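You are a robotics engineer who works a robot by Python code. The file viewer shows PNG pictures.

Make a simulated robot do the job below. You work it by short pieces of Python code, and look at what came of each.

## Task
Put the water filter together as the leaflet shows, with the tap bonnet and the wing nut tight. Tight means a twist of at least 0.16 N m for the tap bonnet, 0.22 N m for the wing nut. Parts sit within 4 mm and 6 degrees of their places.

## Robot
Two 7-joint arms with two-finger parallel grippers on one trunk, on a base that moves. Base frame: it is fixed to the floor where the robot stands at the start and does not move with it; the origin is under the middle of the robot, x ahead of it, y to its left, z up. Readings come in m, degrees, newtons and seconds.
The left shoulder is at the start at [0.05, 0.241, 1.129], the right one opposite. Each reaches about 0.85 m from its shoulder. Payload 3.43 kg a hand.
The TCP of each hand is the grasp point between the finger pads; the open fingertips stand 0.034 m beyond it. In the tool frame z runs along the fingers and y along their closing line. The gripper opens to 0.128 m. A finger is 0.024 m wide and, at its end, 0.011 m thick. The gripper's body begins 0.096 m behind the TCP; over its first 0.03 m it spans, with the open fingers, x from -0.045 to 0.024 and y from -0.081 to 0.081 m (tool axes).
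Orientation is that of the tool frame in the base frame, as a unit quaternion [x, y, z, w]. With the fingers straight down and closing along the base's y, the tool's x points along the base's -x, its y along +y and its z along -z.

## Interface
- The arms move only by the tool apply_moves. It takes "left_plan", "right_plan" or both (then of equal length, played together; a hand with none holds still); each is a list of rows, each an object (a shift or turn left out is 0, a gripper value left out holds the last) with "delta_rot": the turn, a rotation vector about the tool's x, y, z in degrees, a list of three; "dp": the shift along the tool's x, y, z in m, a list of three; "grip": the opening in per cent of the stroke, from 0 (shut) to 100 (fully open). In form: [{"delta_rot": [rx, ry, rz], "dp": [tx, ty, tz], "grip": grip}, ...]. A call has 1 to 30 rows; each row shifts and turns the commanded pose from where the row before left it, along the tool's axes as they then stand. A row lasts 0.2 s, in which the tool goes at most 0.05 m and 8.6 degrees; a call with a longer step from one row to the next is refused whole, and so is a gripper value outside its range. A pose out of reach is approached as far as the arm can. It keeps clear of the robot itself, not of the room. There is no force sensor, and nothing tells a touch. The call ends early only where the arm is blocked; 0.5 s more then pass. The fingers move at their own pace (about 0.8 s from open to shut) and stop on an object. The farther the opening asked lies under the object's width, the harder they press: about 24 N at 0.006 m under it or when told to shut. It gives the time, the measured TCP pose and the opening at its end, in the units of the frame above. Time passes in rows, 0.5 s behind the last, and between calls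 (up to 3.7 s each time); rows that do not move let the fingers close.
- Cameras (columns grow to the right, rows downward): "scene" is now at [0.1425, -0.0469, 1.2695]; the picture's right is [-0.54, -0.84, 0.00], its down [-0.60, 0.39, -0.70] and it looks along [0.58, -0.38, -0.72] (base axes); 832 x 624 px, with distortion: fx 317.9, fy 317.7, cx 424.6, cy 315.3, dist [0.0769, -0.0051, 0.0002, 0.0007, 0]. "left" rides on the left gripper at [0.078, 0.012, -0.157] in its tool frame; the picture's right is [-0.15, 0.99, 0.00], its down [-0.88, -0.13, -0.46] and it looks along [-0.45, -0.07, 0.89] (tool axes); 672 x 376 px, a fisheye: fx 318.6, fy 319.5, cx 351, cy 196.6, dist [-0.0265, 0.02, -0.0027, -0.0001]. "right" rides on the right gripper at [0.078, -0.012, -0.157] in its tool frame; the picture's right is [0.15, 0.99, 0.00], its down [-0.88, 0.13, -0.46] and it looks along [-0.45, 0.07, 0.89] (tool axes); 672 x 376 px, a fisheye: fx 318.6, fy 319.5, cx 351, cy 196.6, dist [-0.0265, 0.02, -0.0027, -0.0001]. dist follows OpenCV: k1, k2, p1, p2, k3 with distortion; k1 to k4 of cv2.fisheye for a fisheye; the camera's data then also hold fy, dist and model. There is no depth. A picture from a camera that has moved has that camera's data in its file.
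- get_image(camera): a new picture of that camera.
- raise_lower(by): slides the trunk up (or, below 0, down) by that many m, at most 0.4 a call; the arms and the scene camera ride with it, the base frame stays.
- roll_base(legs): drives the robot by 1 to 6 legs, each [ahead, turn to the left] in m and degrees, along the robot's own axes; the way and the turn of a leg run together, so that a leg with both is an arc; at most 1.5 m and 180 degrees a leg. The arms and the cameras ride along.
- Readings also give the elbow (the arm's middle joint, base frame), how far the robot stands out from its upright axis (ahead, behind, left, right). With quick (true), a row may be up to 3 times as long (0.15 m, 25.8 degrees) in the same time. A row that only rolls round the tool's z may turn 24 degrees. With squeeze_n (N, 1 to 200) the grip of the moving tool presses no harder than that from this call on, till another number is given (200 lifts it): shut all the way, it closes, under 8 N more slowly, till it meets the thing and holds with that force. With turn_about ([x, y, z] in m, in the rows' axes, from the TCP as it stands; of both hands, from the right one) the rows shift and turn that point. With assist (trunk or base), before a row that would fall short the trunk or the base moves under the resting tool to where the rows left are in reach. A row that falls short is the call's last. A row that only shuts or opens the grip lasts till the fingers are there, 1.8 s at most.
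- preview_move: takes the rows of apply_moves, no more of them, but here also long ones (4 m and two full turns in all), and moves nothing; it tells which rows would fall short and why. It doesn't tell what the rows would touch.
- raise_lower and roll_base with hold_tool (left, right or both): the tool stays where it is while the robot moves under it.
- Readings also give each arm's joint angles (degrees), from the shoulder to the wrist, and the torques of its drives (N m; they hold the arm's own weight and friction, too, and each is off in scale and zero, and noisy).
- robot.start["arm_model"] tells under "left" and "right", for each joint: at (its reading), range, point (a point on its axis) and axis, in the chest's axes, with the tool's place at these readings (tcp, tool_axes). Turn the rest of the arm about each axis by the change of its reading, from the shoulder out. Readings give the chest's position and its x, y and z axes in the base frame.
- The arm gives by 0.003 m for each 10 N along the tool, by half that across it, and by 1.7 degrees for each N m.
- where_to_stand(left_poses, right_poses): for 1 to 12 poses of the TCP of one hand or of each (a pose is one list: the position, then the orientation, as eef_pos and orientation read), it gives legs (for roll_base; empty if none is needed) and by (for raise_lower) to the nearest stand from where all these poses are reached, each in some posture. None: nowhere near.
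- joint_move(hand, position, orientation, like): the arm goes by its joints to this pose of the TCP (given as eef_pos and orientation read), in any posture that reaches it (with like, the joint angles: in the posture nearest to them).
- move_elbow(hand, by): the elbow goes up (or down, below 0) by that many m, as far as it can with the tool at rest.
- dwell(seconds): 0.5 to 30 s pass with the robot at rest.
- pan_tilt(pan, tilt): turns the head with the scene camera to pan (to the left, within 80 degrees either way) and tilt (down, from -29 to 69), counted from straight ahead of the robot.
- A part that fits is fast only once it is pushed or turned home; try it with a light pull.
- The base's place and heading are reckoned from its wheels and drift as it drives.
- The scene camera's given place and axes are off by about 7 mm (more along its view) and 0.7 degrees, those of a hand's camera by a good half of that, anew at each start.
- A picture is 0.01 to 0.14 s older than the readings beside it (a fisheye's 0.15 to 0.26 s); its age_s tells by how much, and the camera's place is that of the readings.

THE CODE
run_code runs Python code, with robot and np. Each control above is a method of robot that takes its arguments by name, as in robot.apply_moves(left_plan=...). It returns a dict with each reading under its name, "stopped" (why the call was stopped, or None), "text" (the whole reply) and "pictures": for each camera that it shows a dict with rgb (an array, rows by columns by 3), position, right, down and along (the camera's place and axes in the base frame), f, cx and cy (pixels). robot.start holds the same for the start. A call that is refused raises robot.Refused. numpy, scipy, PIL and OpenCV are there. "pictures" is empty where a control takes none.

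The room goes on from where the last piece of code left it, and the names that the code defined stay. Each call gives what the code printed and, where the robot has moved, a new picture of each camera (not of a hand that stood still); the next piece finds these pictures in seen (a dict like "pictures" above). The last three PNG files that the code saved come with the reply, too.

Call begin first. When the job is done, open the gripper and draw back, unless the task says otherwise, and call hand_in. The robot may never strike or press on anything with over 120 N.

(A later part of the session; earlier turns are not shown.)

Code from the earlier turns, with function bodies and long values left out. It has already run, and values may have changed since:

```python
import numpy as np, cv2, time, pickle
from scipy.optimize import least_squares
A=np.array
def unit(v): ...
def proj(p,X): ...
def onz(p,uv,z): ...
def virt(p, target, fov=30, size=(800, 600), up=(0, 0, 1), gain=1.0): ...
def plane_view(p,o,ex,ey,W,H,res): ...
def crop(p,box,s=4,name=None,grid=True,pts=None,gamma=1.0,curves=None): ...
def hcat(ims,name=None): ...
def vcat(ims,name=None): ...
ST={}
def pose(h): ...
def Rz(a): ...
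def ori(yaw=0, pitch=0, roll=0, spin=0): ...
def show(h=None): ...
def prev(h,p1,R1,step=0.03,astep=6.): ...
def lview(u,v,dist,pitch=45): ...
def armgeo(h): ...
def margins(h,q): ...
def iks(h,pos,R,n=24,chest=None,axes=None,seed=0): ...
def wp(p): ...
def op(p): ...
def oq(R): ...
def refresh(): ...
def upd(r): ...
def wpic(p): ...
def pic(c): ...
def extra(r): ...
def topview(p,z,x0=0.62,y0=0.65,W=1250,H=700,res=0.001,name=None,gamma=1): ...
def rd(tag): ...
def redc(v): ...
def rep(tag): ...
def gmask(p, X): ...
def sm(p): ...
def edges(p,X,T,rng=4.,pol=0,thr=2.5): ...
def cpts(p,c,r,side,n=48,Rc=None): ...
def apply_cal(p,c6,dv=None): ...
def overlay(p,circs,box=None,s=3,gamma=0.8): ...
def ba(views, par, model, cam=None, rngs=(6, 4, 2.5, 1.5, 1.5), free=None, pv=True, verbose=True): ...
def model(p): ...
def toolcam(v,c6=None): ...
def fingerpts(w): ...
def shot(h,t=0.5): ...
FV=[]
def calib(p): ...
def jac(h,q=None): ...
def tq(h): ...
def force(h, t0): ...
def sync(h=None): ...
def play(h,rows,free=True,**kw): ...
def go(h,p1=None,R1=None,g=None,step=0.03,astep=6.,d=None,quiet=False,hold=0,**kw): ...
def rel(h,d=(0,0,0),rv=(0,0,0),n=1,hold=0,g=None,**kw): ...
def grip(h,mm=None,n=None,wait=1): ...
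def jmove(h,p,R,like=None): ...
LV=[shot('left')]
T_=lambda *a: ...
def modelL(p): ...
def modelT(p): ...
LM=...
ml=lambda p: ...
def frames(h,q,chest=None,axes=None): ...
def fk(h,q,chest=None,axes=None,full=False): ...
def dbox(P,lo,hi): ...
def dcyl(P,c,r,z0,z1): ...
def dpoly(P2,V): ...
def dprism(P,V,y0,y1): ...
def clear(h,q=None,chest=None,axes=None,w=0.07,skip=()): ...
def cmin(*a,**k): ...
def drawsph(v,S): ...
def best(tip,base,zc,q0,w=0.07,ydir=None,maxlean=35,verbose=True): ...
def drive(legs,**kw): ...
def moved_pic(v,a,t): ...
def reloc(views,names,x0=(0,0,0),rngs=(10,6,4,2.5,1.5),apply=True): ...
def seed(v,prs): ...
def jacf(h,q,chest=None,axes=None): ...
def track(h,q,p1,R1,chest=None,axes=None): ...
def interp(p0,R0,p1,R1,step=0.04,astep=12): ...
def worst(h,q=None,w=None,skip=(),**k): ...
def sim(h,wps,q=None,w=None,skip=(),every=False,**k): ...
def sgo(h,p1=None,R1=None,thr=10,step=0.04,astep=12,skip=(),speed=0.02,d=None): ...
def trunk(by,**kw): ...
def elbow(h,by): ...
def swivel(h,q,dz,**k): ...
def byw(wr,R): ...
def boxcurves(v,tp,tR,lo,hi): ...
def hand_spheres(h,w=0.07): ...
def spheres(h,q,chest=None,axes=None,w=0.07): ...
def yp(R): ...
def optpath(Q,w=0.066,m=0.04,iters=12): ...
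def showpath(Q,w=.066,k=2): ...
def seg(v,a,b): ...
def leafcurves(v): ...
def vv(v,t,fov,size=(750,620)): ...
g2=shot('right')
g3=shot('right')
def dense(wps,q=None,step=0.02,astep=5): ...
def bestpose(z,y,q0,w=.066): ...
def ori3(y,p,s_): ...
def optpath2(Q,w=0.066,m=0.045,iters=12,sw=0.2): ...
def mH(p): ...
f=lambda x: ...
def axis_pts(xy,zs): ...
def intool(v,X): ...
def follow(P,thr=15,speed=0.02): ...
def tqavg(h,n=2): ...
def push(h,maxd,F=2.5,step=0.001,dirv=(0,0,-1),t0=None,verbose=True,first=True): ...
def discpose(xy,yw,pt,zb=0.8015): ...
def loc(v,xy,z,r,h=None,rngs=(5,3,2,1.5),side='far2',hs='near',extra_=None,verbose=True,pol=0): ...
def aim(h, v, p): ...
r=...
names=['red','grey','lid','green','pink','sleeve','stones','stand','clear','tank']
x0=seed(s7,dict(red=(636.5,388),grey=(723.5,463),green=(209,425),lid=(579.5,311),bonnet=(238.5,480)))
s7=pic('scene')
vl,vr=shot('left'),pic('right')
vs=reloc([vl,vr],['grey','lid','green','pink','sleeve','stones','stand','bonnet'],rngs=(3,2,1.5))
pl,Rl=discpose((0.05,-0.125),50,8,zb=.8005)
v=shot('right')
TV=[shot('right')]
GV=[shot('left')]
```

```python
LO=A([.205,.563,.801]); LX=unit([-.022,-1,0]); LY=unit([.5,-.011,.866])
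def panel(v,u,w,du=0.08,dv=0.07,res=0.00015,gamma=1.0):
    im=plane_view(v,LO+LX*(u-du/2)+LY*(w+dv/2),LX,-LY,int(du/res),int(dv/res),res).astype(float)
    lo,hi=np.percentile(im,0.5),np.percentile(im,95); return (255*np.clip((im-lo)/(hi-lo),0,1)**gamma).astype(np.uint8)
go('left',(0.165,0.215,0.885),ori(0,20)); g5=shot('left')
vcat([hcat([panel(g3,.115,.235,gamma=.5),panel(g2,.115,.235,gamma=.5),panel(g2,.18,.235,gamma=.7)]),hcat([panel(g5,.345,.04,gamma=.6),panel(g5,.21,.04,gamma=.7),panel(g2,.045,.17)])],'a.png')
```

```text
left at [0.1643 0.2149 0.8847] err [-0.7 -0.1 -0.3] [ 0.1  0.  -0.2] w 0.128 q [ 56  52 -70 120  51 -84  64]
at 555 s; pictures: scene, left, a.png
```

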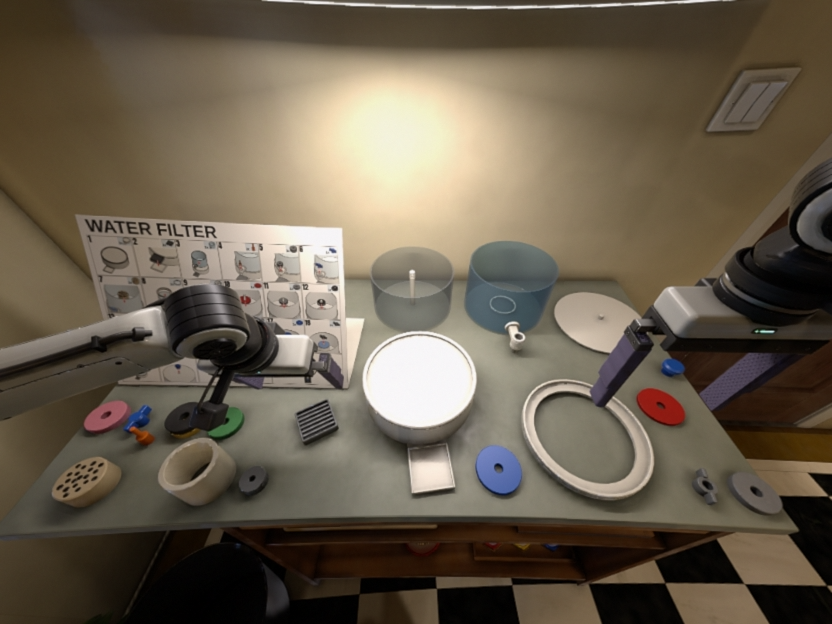

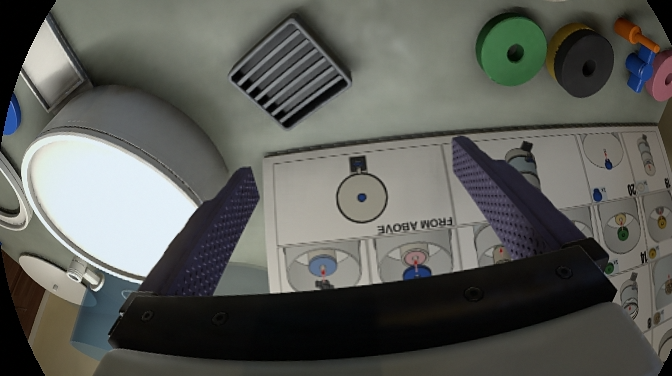

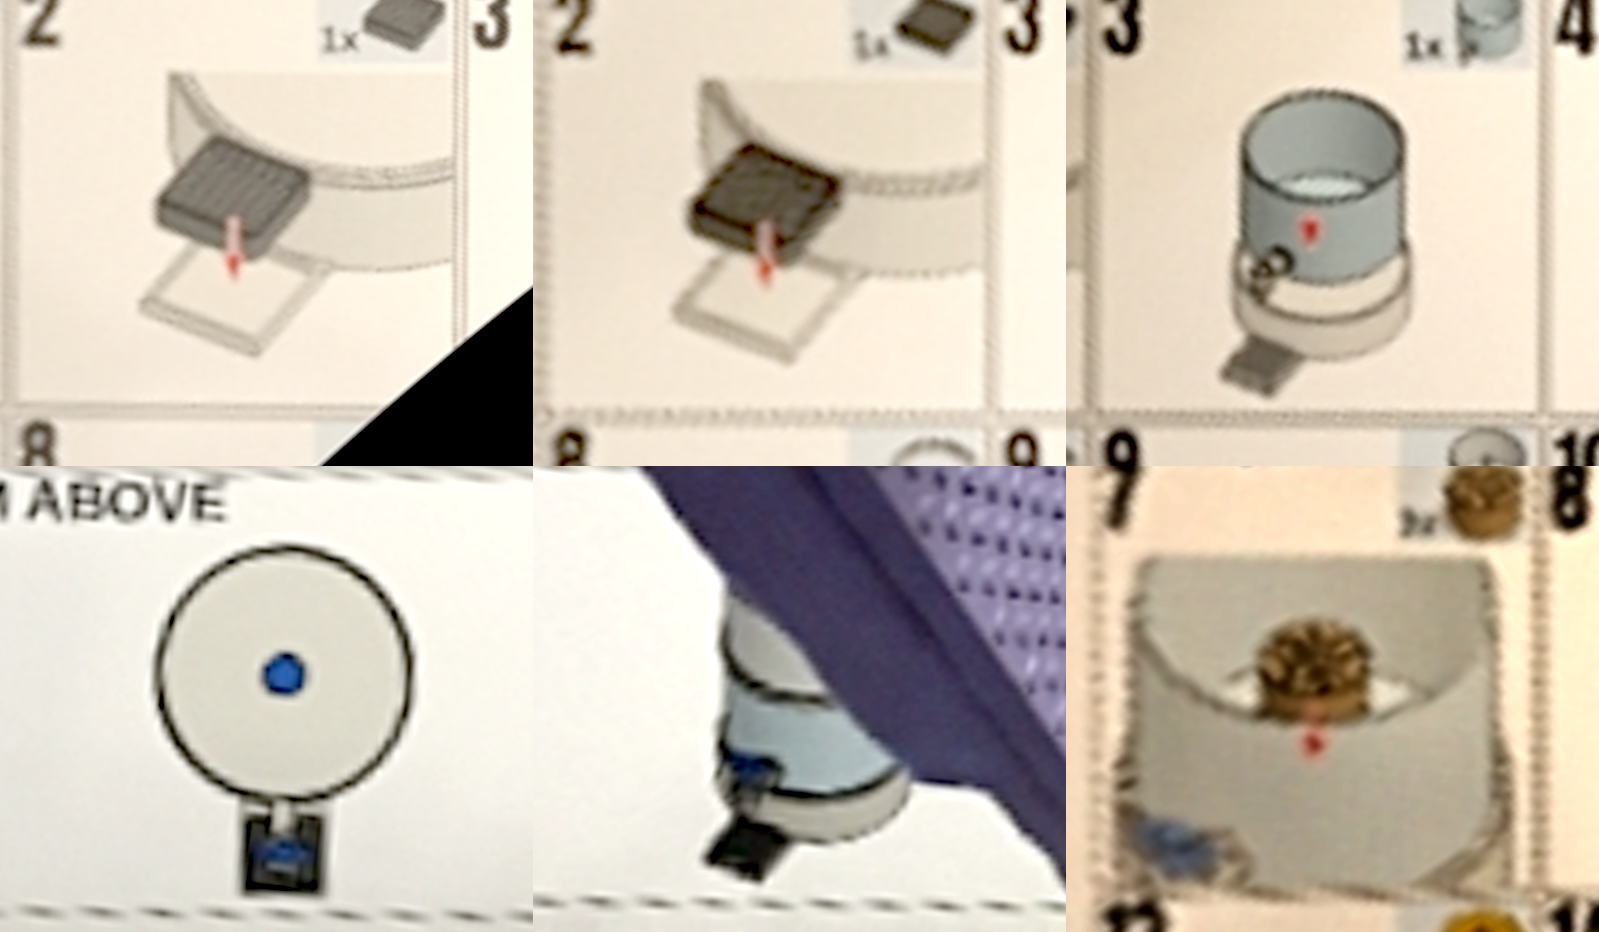

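```python
def enh(v,u,w):
    im=plane_view(v,LO+LX*(u-.016)+LY*(w+.013),LX,-LY,533,433,0.00006).astype(float).mean(2)
    c=im[150:260,200:330]; lo,hi=c.mean()-3*c.std(),c.mean()+3*c.std(); return np.repeat((255*np.clip((im-lo)/(hi-lo),0,1)).astype(np.uint8)[...,None],3,2)
lib16=r'''
def sqpts(c,a,ang,n=9,fr=.8,b=None):
    b=a if b is None else b; X=[];T=[];U=[]
    for k in range(4):
        u=Rz(ang+90*k)@[1,0,0]; t=Rz(ang+90*k)@[0,1,0]; aa,bb=(a,b) if k%2==0 else (b,a)
        for s in np.linspace(-fr,fr,n): X.append(A(c)+u*aa+t*s*bb); T.append(t); U.append(u)
    return A(X),A(T),A(U)
def fitsq(views,x,free=(0,1,2,3,4),side='far',rngs=(4,2.5,1.5,1.2),pol=0):
    # x = cx,cy,z,half (m), angle (deg)
    x=A(x,float)*[1000,1000,1000,1000,1]; free=list(free)
    for rng in rngs:
        ob=[]
        for v in views:
            X,T,U=sqpts(x[:3]/1000,x[3]/1000,x[4]); e,n,ok=edges(v,X,T,rng,pol); f=((v['position']-X)*U).sum(1)
            ok&={'far':f<0,'near':f>0,'all':f>-9}[side]; ob.append((v,e,n,ok))
        def res(y):
            z=x.copy(); z[free]=y; X=sqpts(z[:3]/1000,z[3]/1000,z[4])[0]
            return np.r_[np.concatenate([((proj(v,X)-e)*n).sum(1)[ok] for v,e,n,ok in ob]),(y-x[free])*.02]
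        s=least_squares(res,x[free],loss='cauchy',f_scale=.5); x[free]=s.x
    print('square',x.round(1),'n',len(s.fun),'res %.2f'%np.median(np.abs(s.fun))); return x/[1000,1000,1000,1000,1]
def sqcurve(v,x,z=None): 
    P=A([A([x[0],x[1],x[2] if z is None else z])+Rz(x[4]+45+90*k)@[x[3]*2**.5,0,0] for k in range(5)]); return [proj(v,np.linspace(P[k],P[k+1],6)) for k in range(4)]
'''
open('lib16.py','w').write(lib16); exec(lib16)
GR=fitsq([GV[0],g5,LV[5],LV[6],LV[10],LV[7]],(.1265,.1835,.814,.03,28))
TR=fitsq([TV[0],TV[1],g5,LV[10],GV[0],FV[0]],(.050,-.0175,.808,.0335,8))
def cs_(v,X,s,curves,m=50):
    c=proj(v,X); return crop(v,(c[0]-m,c[1]-m,c[0]+m,c[1]+m),s,curves=curves,gamma=.8)
vcat([hcat([enh(g3,.110,.2405),enh(g2,.110,.2405)]),hcat([cs_(g5,GR[:3],4,sqcurve(g5,GR)+sqcurve(g5,GR,.801),65),cs_(TV[1],TR[:3],5,sqcurve(TV[1],TR)),cs_(LV[10],TR[:3],5,sqcurve(LV[10],TR))])],'a.png')
```

```text
square [125.6 182.6 815.5  27.3  28.8] n 100 res 0.14
square [ 49.2 -16.1 804.3  34.    7.8] n 120 res 0.16
at 555 s; pictures: a.png
```

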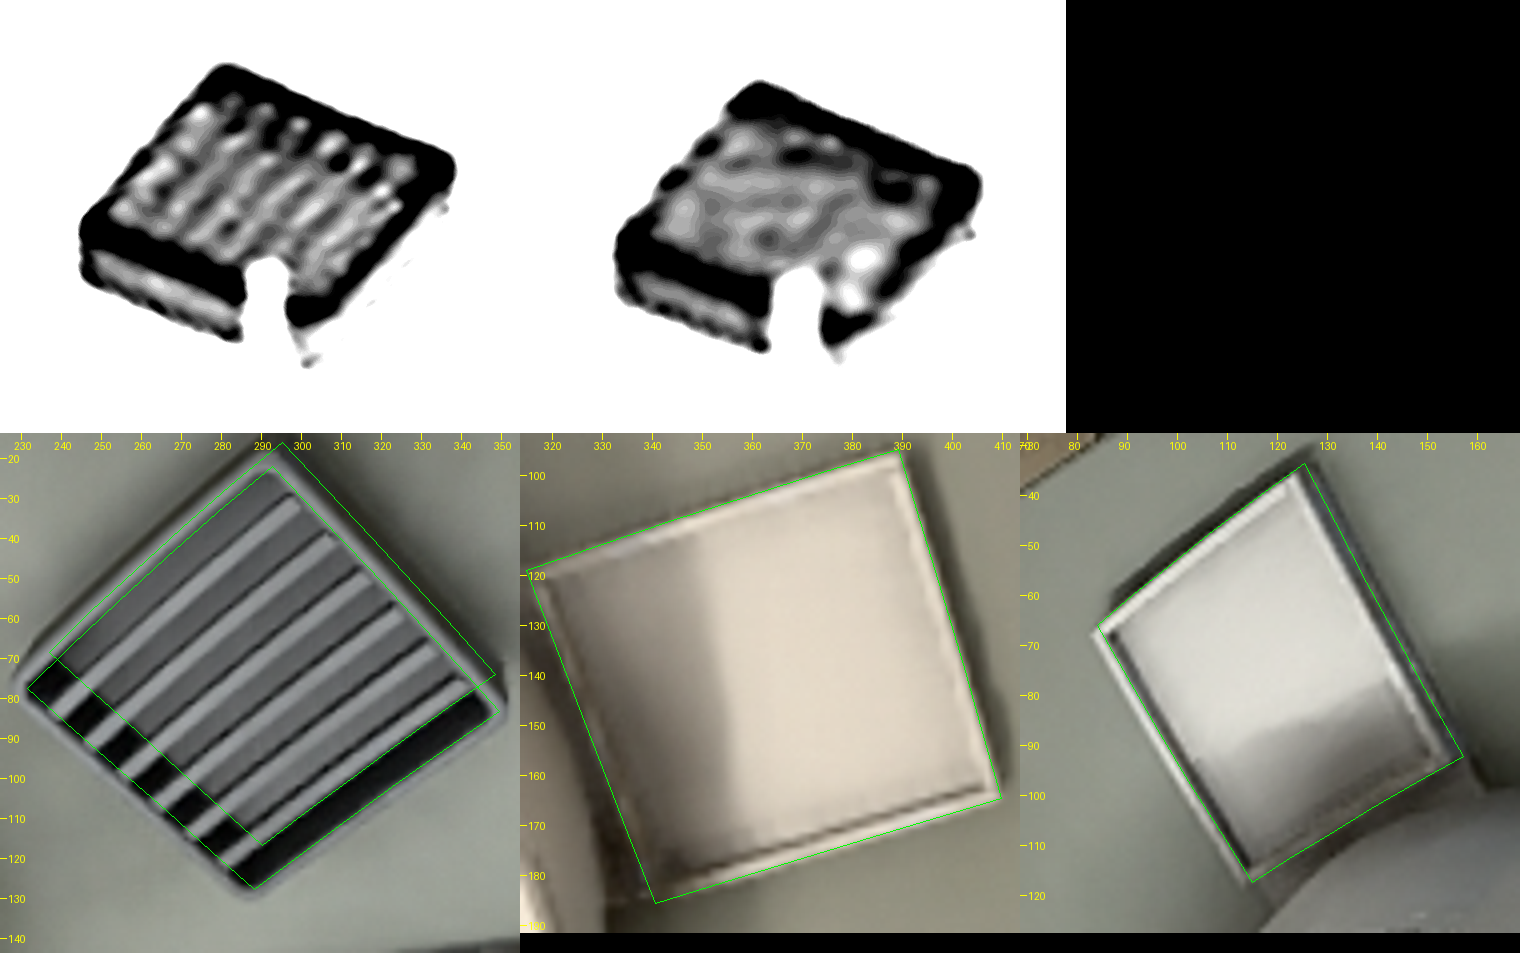

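```python
GR=fitsq([GV[0],g5,LV[5],LV[6],LV[10],LV[7]],(.1256,.1826,.8155,.0298,28.8),rngs=(1.2,1.2))
go('left',(0.12,0.19,0.92),ori(-30,5),g=76)
go('left',(GR[0],GR[1],0.875),ori(GR[4]-90,0)); v=shot('left'); print(worst('left'))
G2=fitsq([v],GR,free=(0,1,4),rngs=(1.5,1.2))
cs_(v,G2[:3],6,sqcurve(v,G2),60).save('a.png')
```

```text
square [126.3 182.4 812.1  30.5  28. ] n 84 res 0.33
left at [0.1203 0.1894 0.9185] err [ 0.3 -0.6 -1.5] [ 0.1  0.  -0.2] w 0.0757 q [ 64  48 -69 118  72 -94  34]
left at [0.1272 0.1834 0.8737] err [ 0.9  1.  -1.3] [-0.2 -0.1 -0.1] w 0.0757 q [ 64  44 -77 109  71 -91   1]
(40, 'leaf', 58)
square [126.2 183.  812.1  30.5  28.3] n 30 res 0.15
at 559 s; pictures: scene, left, a.png
```

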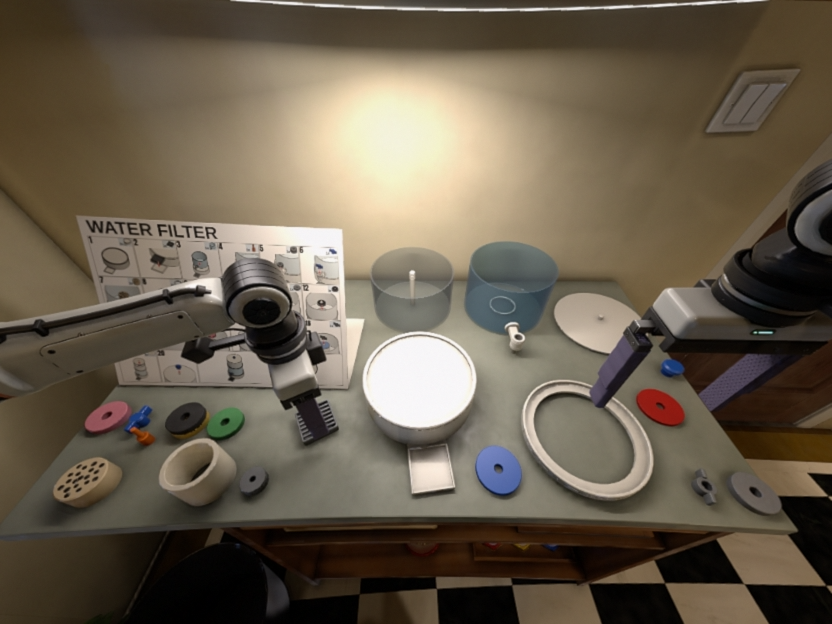

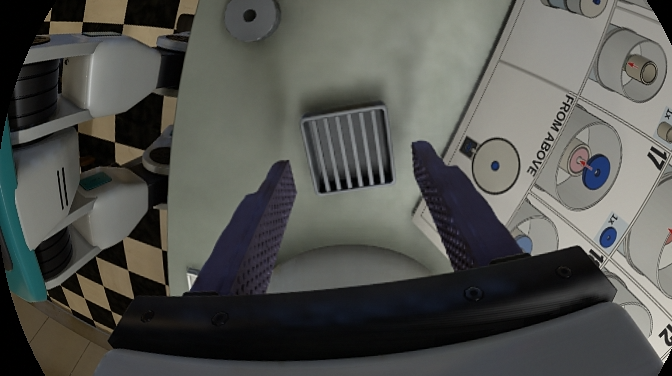

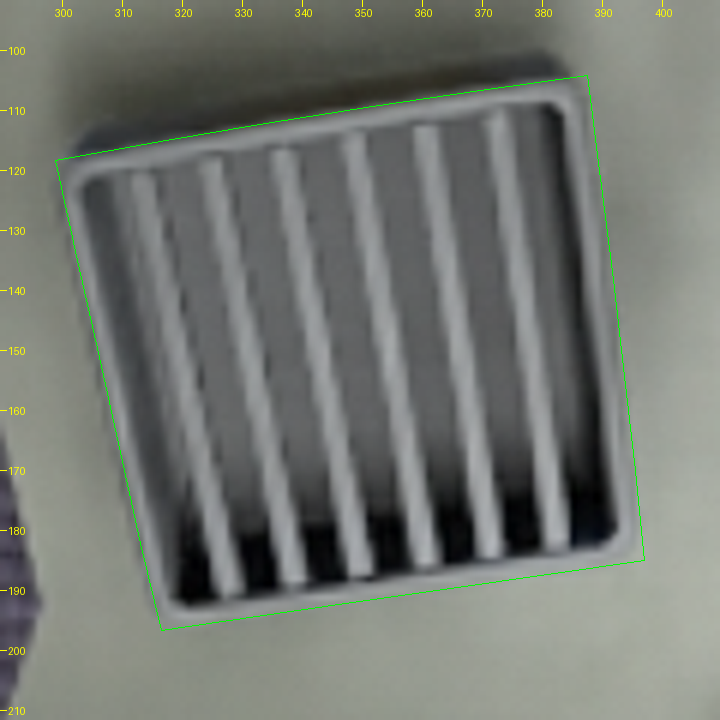

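```python
G2=fitsq([v],(GR[0],GR[1],.8145,.0302,28.3),free=(0,1,4),rngs=(1.5,1.2))
go('left',aim('left',v,(G2[0],G2[1],.8405)),ori(G2[4]-90,0),step=.01); v=shot('left')
G2=fitsq([v],G2,free=(0,1,4),rngs=(1.5,1.2)); print(intool(v,G2[:3])*1000)
grip('left',0,n=22,wait=2); v1=shot('left'); G3=fitsq([v1],G2,free=(0,1,4),rngs=(2,1.2)); GIN=intool(v1,G3[:3]); print(GIN*1000,pose('left')[0])
go('left',d=(0,0,.04),step=.01)
go('left',(0.03,0.12,0.885),ori(-25,0))
go('left',(TR[0],TR[1],0.872),ori(TR[4],0)); v2=shot('left')
hcat([crop(v,(280,90,430,240),5,gamma=.8) for v in(v1,v2)],'a.png')
```

```text
square [126.  183.8 814.5  30.2  28.2] n 29 res 0.17
left at [0.1251 0.1842 0.8415] err [-0.1  0.2 -1.8] [-0.2 -0.2  0.4] w 0.0757 q [ 61  43 -78 108  68 -88   1]
square [125.3 183.5 814.5  30.2  28.6] n 28 res 0.14
[ 1.8909  1.0158 28.4015]
left width 0.0588
square [125.  183.6 814.5  30.2  29.1] n 13 res 0.14
[-0.7802  0.3118 28.0146] [0.1257 0.1845 0.843 ]
left at [0.125  0.1855 0.8828] err [-0.2  1.5  0. ] [-0.1 -0.1  0.3] w 0.0588 q [ 64  44 -75 110  72 -93   2]
left at [0.0303 0.1205 0.8867] err [0.3 0.5 1.7] [ 0.3  0.4 -0.2] w 0.0588 q [  59   37  -76  126   68 -100   59]
left at [ 0.0483 -0.0161  0.8705] err [-0.8  0.1 -1.5] [ 0.1 -0.1 -0.1] w 0.0588 q [  61   10  -80  106   63 -102   98]
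at 568 s; pictures: scene, left, a.png
```

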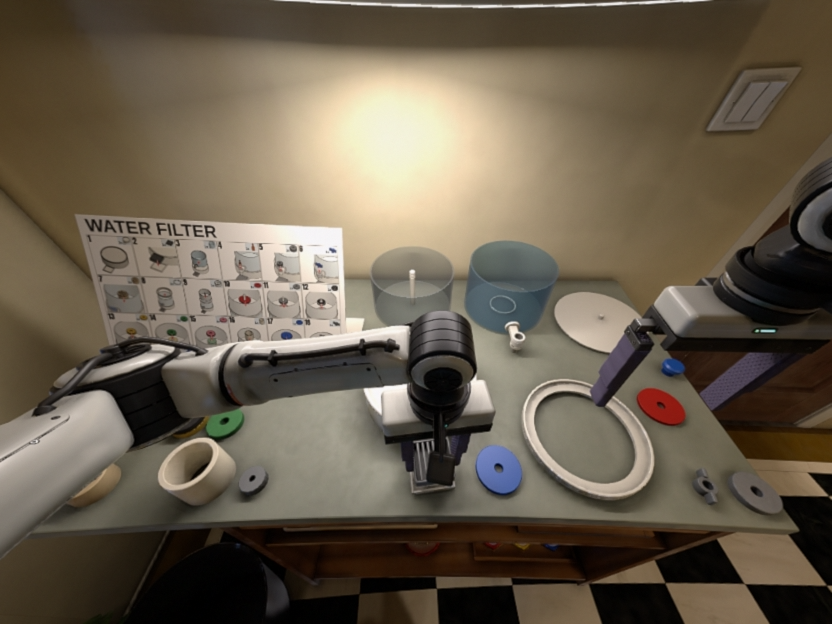

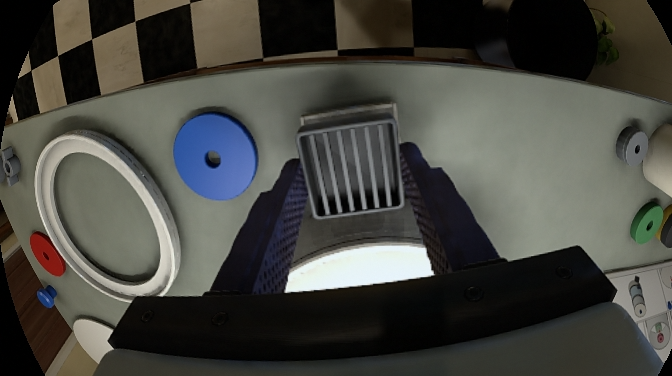

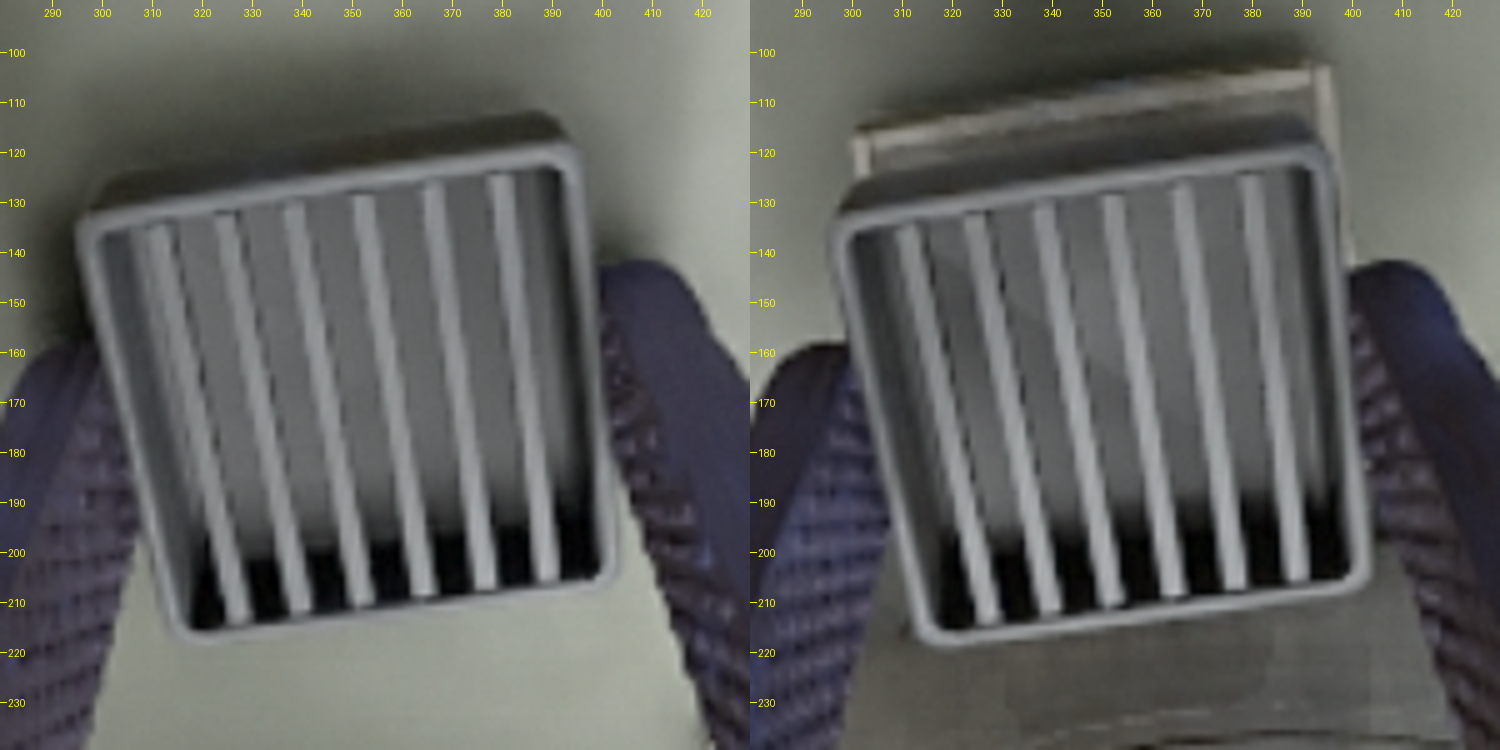

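```python
for z in(.805,.807,.809):
    a,b=onz(v2,(299.7,116.5),z),onz(v2,(395.5,102.7),z); t=unit(b-a); print(z,np.linalg.norm(b-a),np.degrees(np.arctan2(-t[0],t[1])),(a+b)/2+np.cross(t,[0,0,1])*.0335)
TR=fitsq([TV[0],TV[1],g5,GV[0]],(.0492,-.0161,.807,.0335,7.8),free=(0,1,3,4),rngs=(1.5,1.2))
gw=v2['tcp'][0]+v2['tcp'][1]@GIN; print('grid',gw)
go('left',d=(TR[0]-gw[0],TR[1]-gw[1],.8245-gw[2]),step=.007); v=shot('left'); gw=v['tcp'][0]+v['tcp'][1]@GIN; print('grid',gw)
yawh=np.degrees(np.arctan2(-v['tcp'][1][0,1],v['tcp'][1][1,1])); 
crop(v,(280,90,430,240),8,'a.png',gamma=.7,curves=sqcurve(v,TR)+sqcurve(v,(*gw,.0302,yawh)))
```

```text
0.805 0.06746415937659703 7.301498513637061 [ 0.0491 -0.0169  0.805 ]
0.807 0.0668452256810685 7.30149851363706 [ 0.0487 -0.0169  0.807 ]
0.809 0.06622629198553996 7.301498513637061 [ 0.0483 -0.0169  0.809 ]
square [ 49.4 -17.  807.   33.9   7.7] n 80 res 0.16
grid [ 0.0478 -0.0186  0.8423]
left at [ 0.0501 -0.0159  0.8545] err [-0.5 -1.4  0.7] [ 0.1 -0.1 -0.1] w 0.0588 q [  59   11  -81  104   61 -100   97]
grid [ 0.0506 -0.0162  0.8263]
at 569 s; pictures: scene, left, a.png
```

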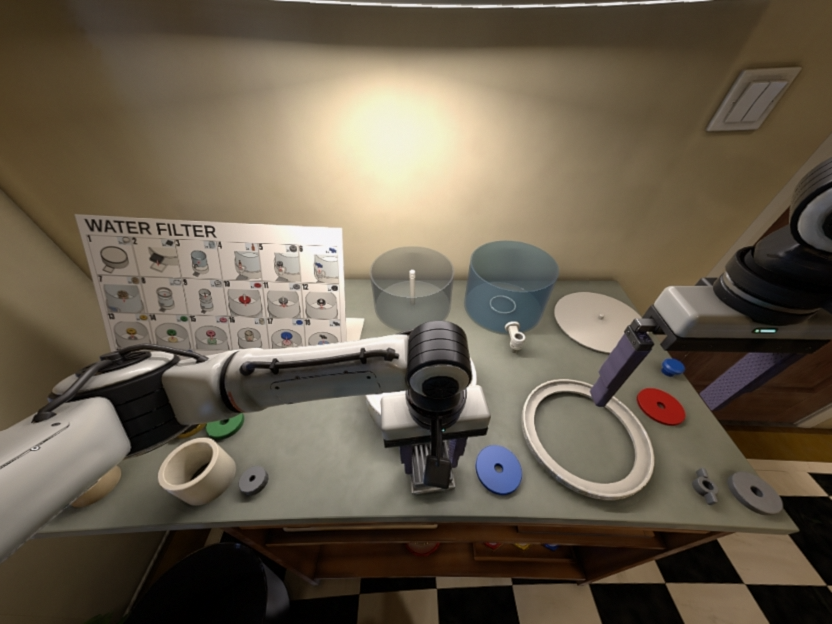

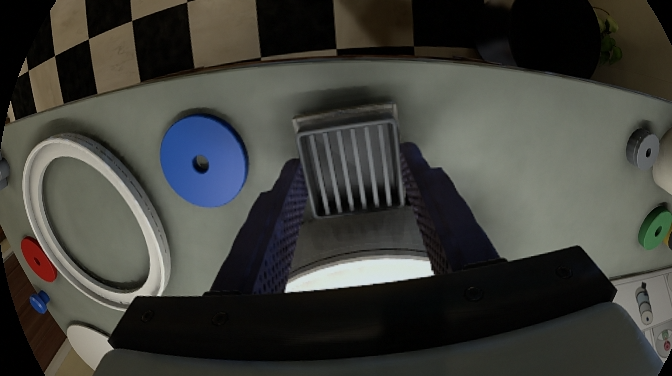

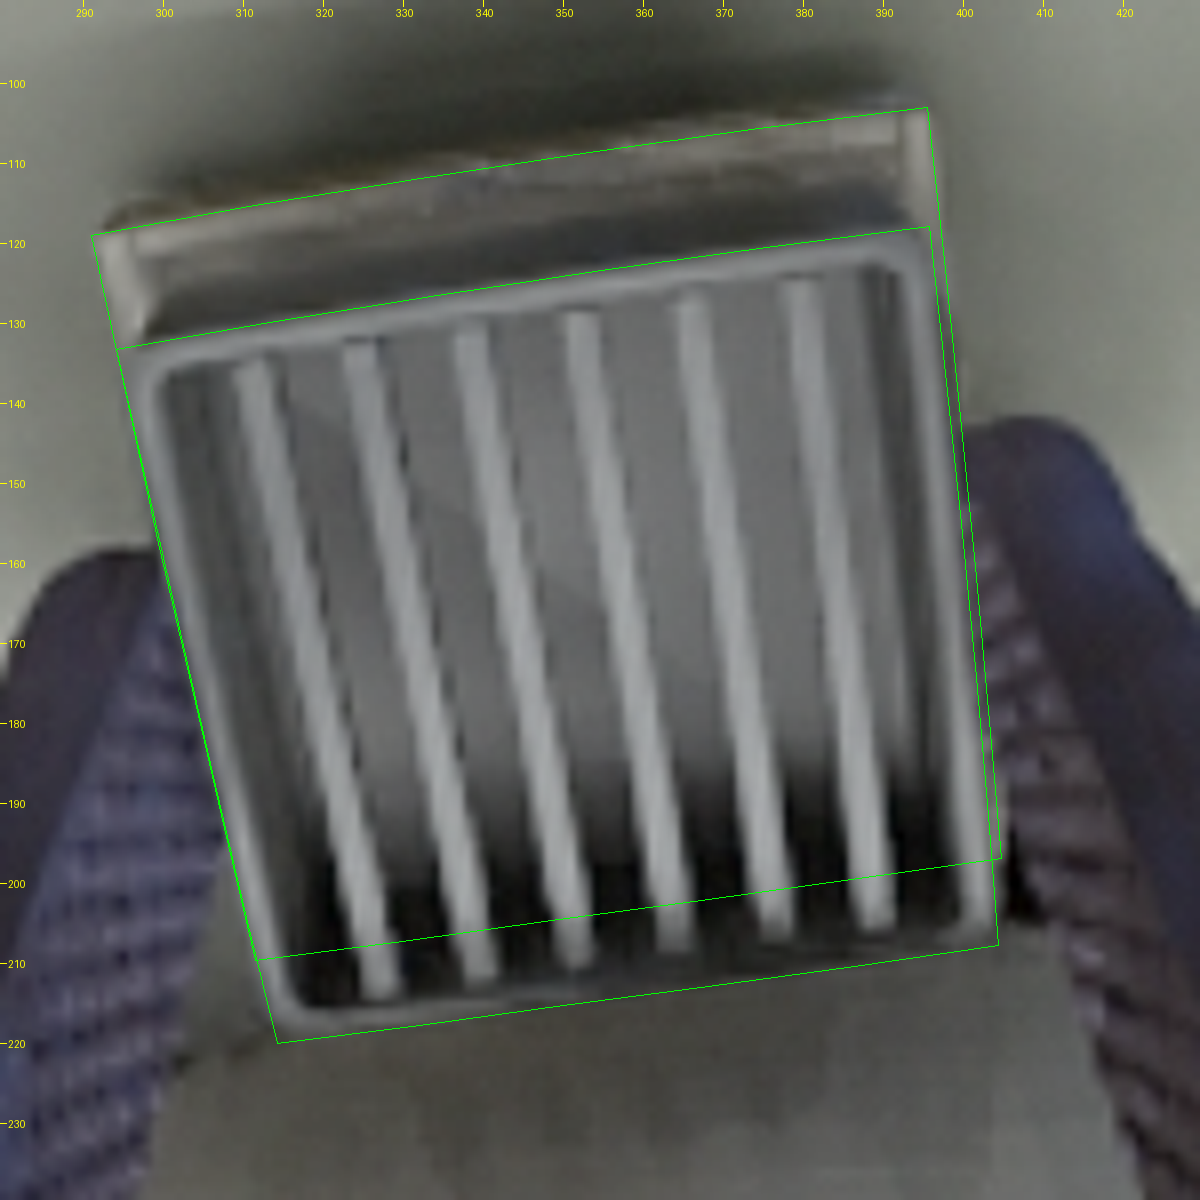

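```python
rel('left',(TR[0]-gw[0],TR[1]-gw[1],-.002),hold=1); v=shot('left'); print(v['tcp'][0]+v['tcp'][1]@GIN)
push('left',0.013,F=3); v=shot('left'); gw=v['tcp'][0]+v['tcp'][1]@GIN; print('grid',gw)
crop(v,(280,90,430,240),6,'a.png',gamma=.7)
```

```text
[ 0.0497 -0.0172  0.8248]
push True 850.0:851.7/[ 0.1 -0.5 -2.3] 849.0:851.6/[-0.  -0.2 -3.1]
grid [ 0.0513 -0.0161  0.8221]
at 573 s; pictures: scene, left, a.png
```

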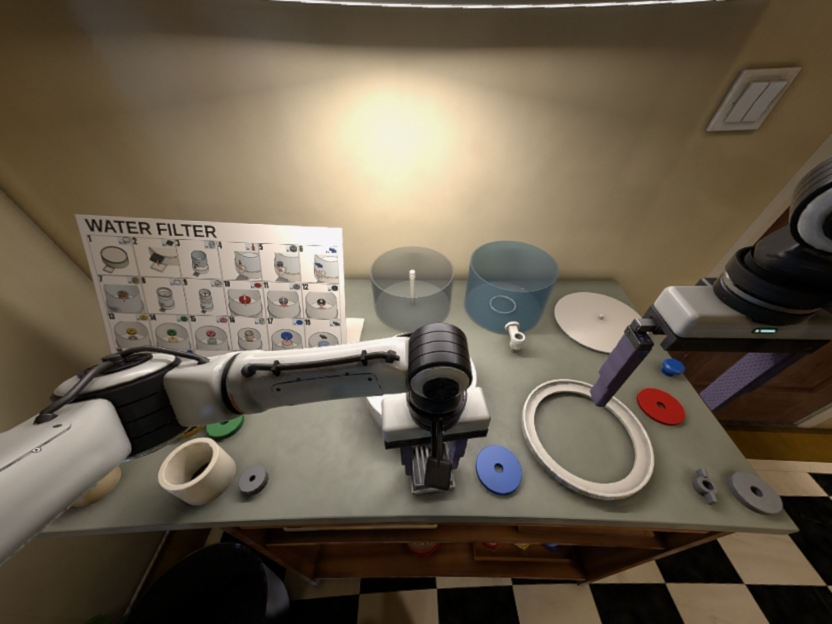

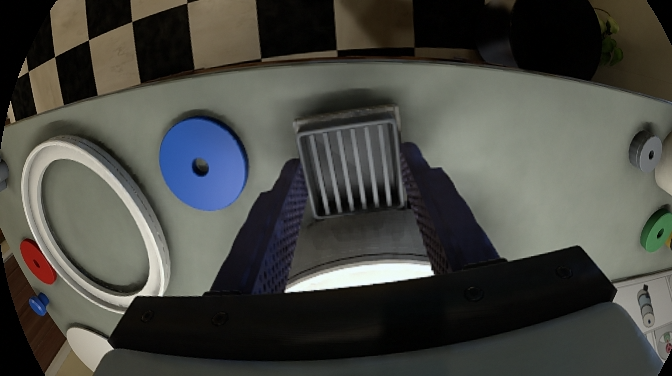

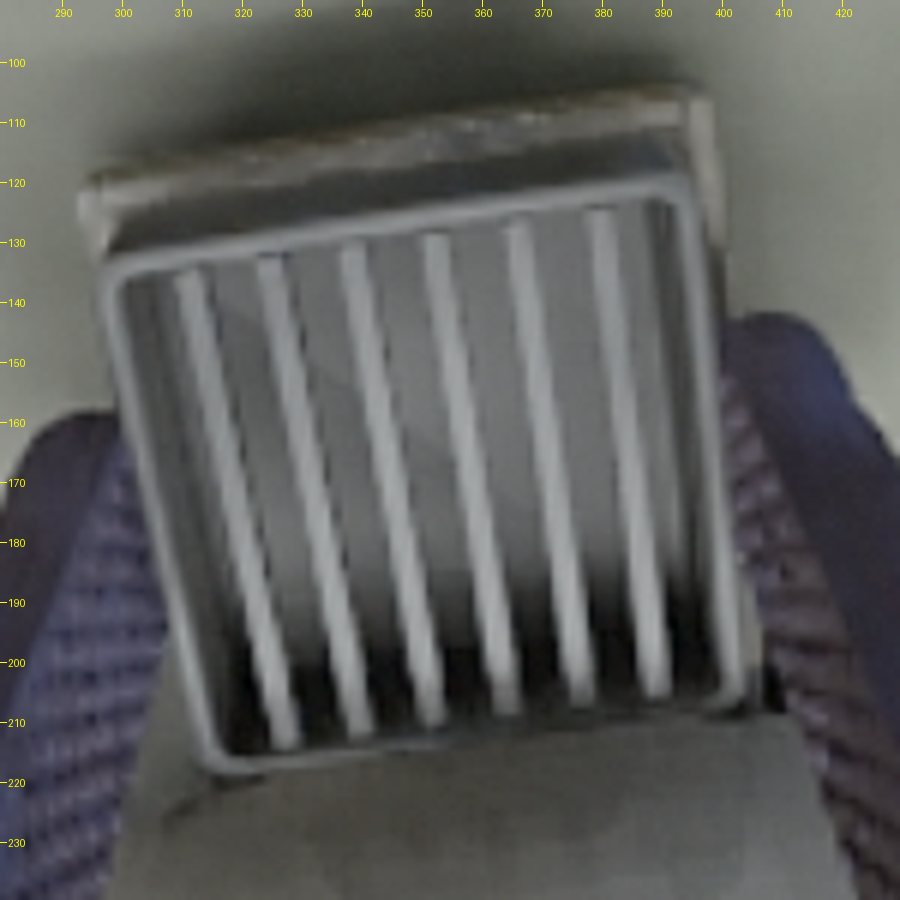

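```python
rel('left',(0,0,.0025),hold=1,free=False)
p,R=(0.05,-0.165,0.875),ori(88,42); print(prev('right',p,R))
go('right',(0.05,-0.22,0.95),ori(60,25)); go('right',p,R); v=shot('right'); vl=pic('left')
gw=vl['tcp'][0]+vl['tcp'][1]@GIN; print(gw)
q=virt(v,(.05,-.017,.812),26,(1300,800)); crop(q,(0,0,1300,800),1,'a.png',grid=False,gamma=.7,curves=sqcurve(q,TR))
```

```text
every row is in reach
right at [ 0.0499 -0.2196  0.9506] err [-0.1  0.4  0.6] [-0.1 -0.   0.2] w 0.1278 q [ 55  81 -63 138  82 -64  -5]
right at [ 0.0483 -0.1672  0.8744] err [-1.7 -2.2 -0.6] [ 0.4 -0.   0.1] w 0.1278 q [ 44  73 -71 120 102 -46 -58]
[ 0.0519 -0.0161  0.8216]
at 578 s; pictures: scene, right, a.png
```

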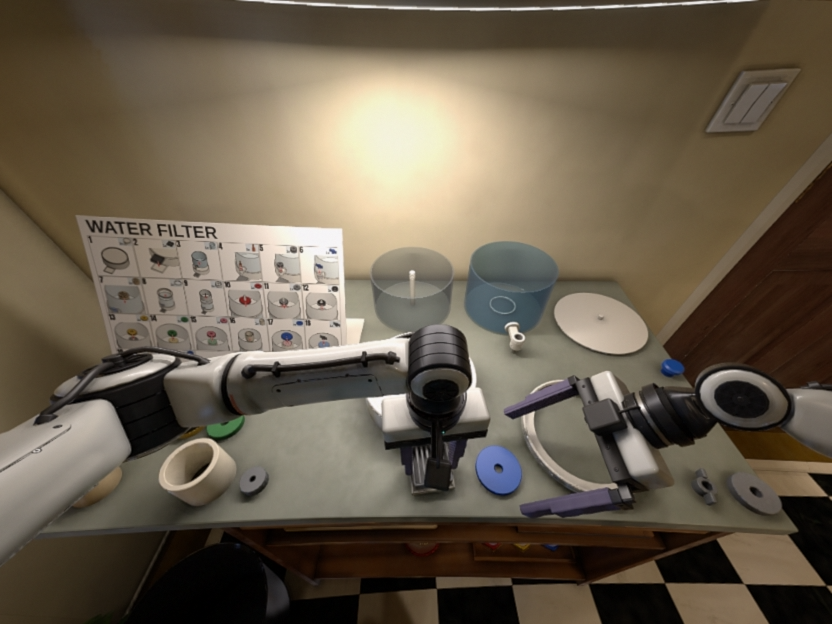

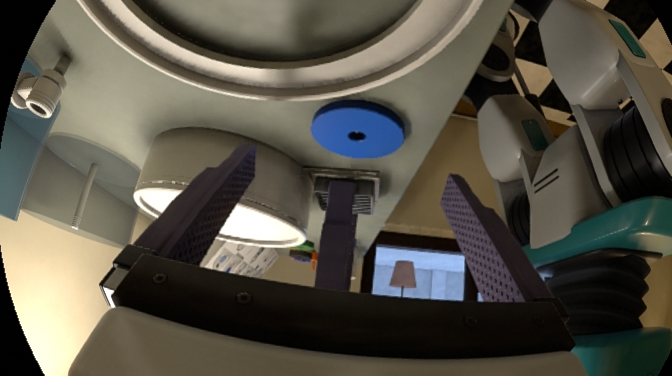

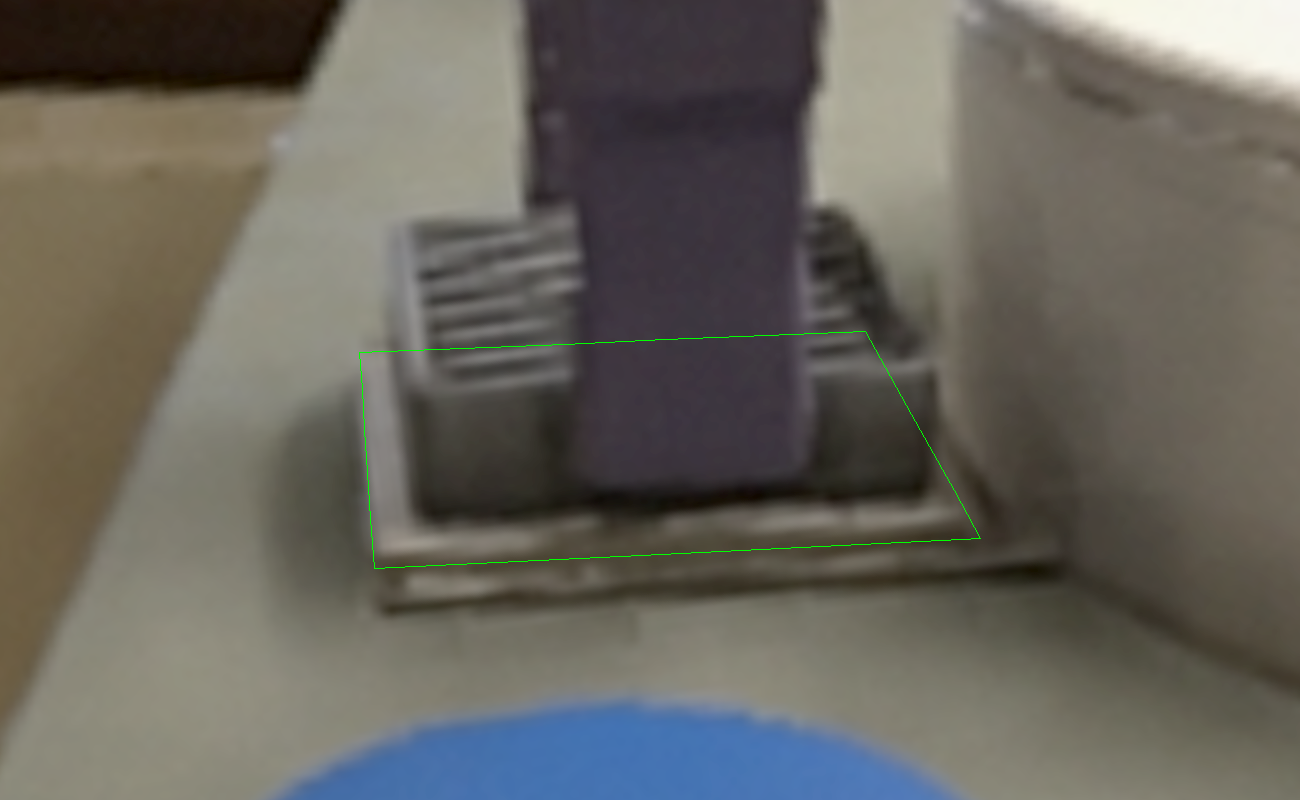

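```python
def gridnow(n=1):
    vl=shot('left'); g=vl['tcp'][0]+vl['tcp'][1]@GIN; g2=pose('left')[0]+vl['tcp'][1]@GIN; print('grid',(g*1000).round(1),(g2*1000).round(1)); return (g+g2)/2
rel('left',(-.002,-.0008,.001),hold=1,free=False); g=gridnow()
if np.abs(g[:2]-TR[:2]).max()>.0007: rel('left',(TR[0]-g[0],TR[1]-g[1],0),hold=1,free=False); g=gridnow()
push('left',0.012,F=3); g=gridnow()
v=pic('right'); q=virt(v,(.05,-.017,.812),22,(1000,560)); crop(q,(0,0,1000,560),1,'a.png',grid=False,gamma=.7)
```

```text
grid [ 49.3 -16.  823.4] [ 48.9 -16.2 823.4]
grid [ 49.1 -16.  822.6] [ 48.6 -16.2 823.5]
push True 850.5:851.6/[ 1.3  0.2 -1.1] 849.5:849.1/[ 2.3  0.2 -1.1] 848.5:848.6/[ 2.3  0.2 -0.6] 847.5:847.2/[1.9 0.9 2.2] 846.5:846.8/[ 2.4  0.1 -0.8] 845.5:846.7/[ 2.8 -1.9 -4.9]
grid [ 50.2 -17.8 817.9] [ 48.2 -17.7 818.7]
at 585 s; pictures: scene, left, a.png
```

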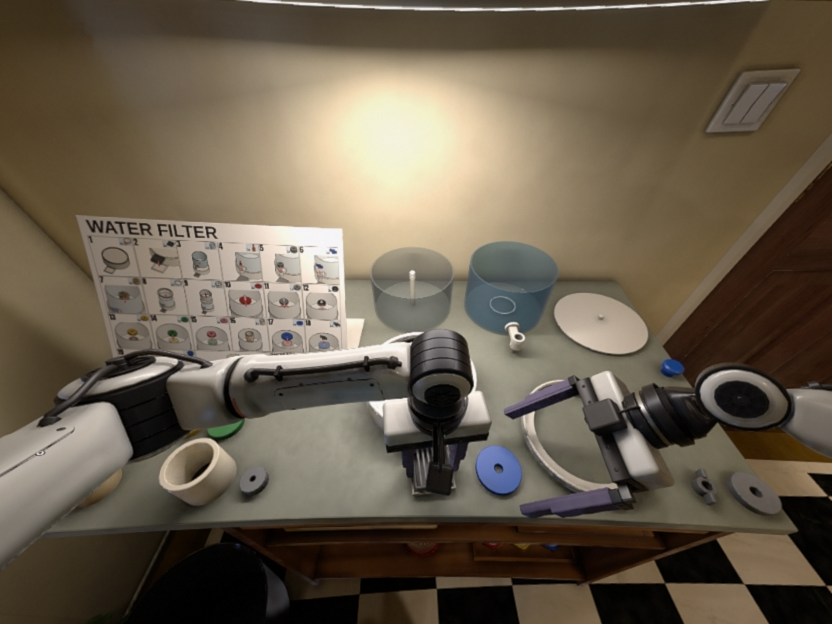

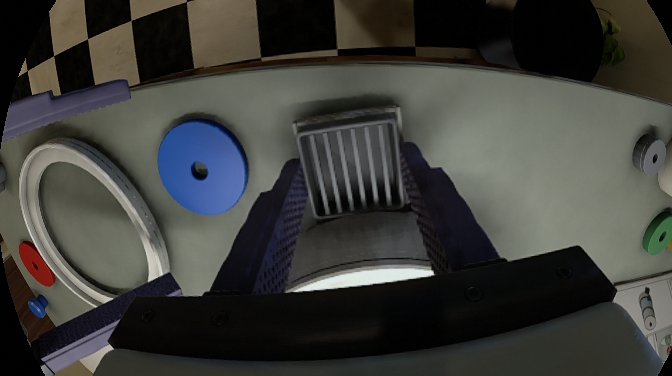

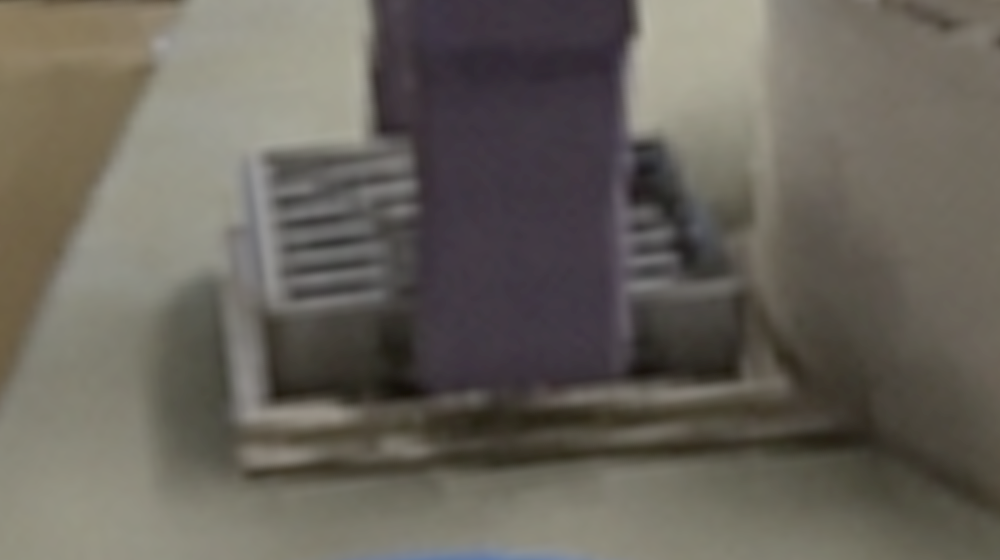

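```python
rel('left',(0,0,.0012),hold=1,free=False); grip('left',76); go('left',d=(0,0,.06),step=.015); vl=shot('left')
go('left',(0.05,0.12,0.97),ori(0,0)); vl2=shot('left'); go('left',(0.05,0.3,1.0),ori(0,0))
v=pic('right'); G4=fitsq([vl,vl2,v],(TR[0],TR[1],.818,.030,7.7),free=(0,1,2,4),rngs=(1.5,1.2))
q=virt(v,(.05,-.017,.812),22,(900,560)); hcat([crop(q,(0,0,900,560),1,grid=False,gamma=.7),cs_(vl,G4[:3],5,[],56)],'a.png')
```

```text
left width 0.076
left at [ 0.049  -0.0174  0.9072] err [1.4 0.1 0.5] [ 0.1 -0.2  0.1] w 0.076 q [  69   10  -82  107   71 -100  101]
left at [0.0512 0.1196 0.9707] err [ 1.2 -0.4  0.7] [-0.1 -0.2 -0.1] w 0.076 q [  77   37  -76  125   84 -101   86]
left at [0.0471 0.3005 0.9984] err [-2.9  0.5 -1.6] [-0.2 -0.1 -0.1] w 0.076 q [ 77  74 -70 130  92 -98  56]
square [ 49.4 -16.3 816.6  30.    7.9] n 51 res 0.21
at 592 s; pictures: scene, left, a.png
```

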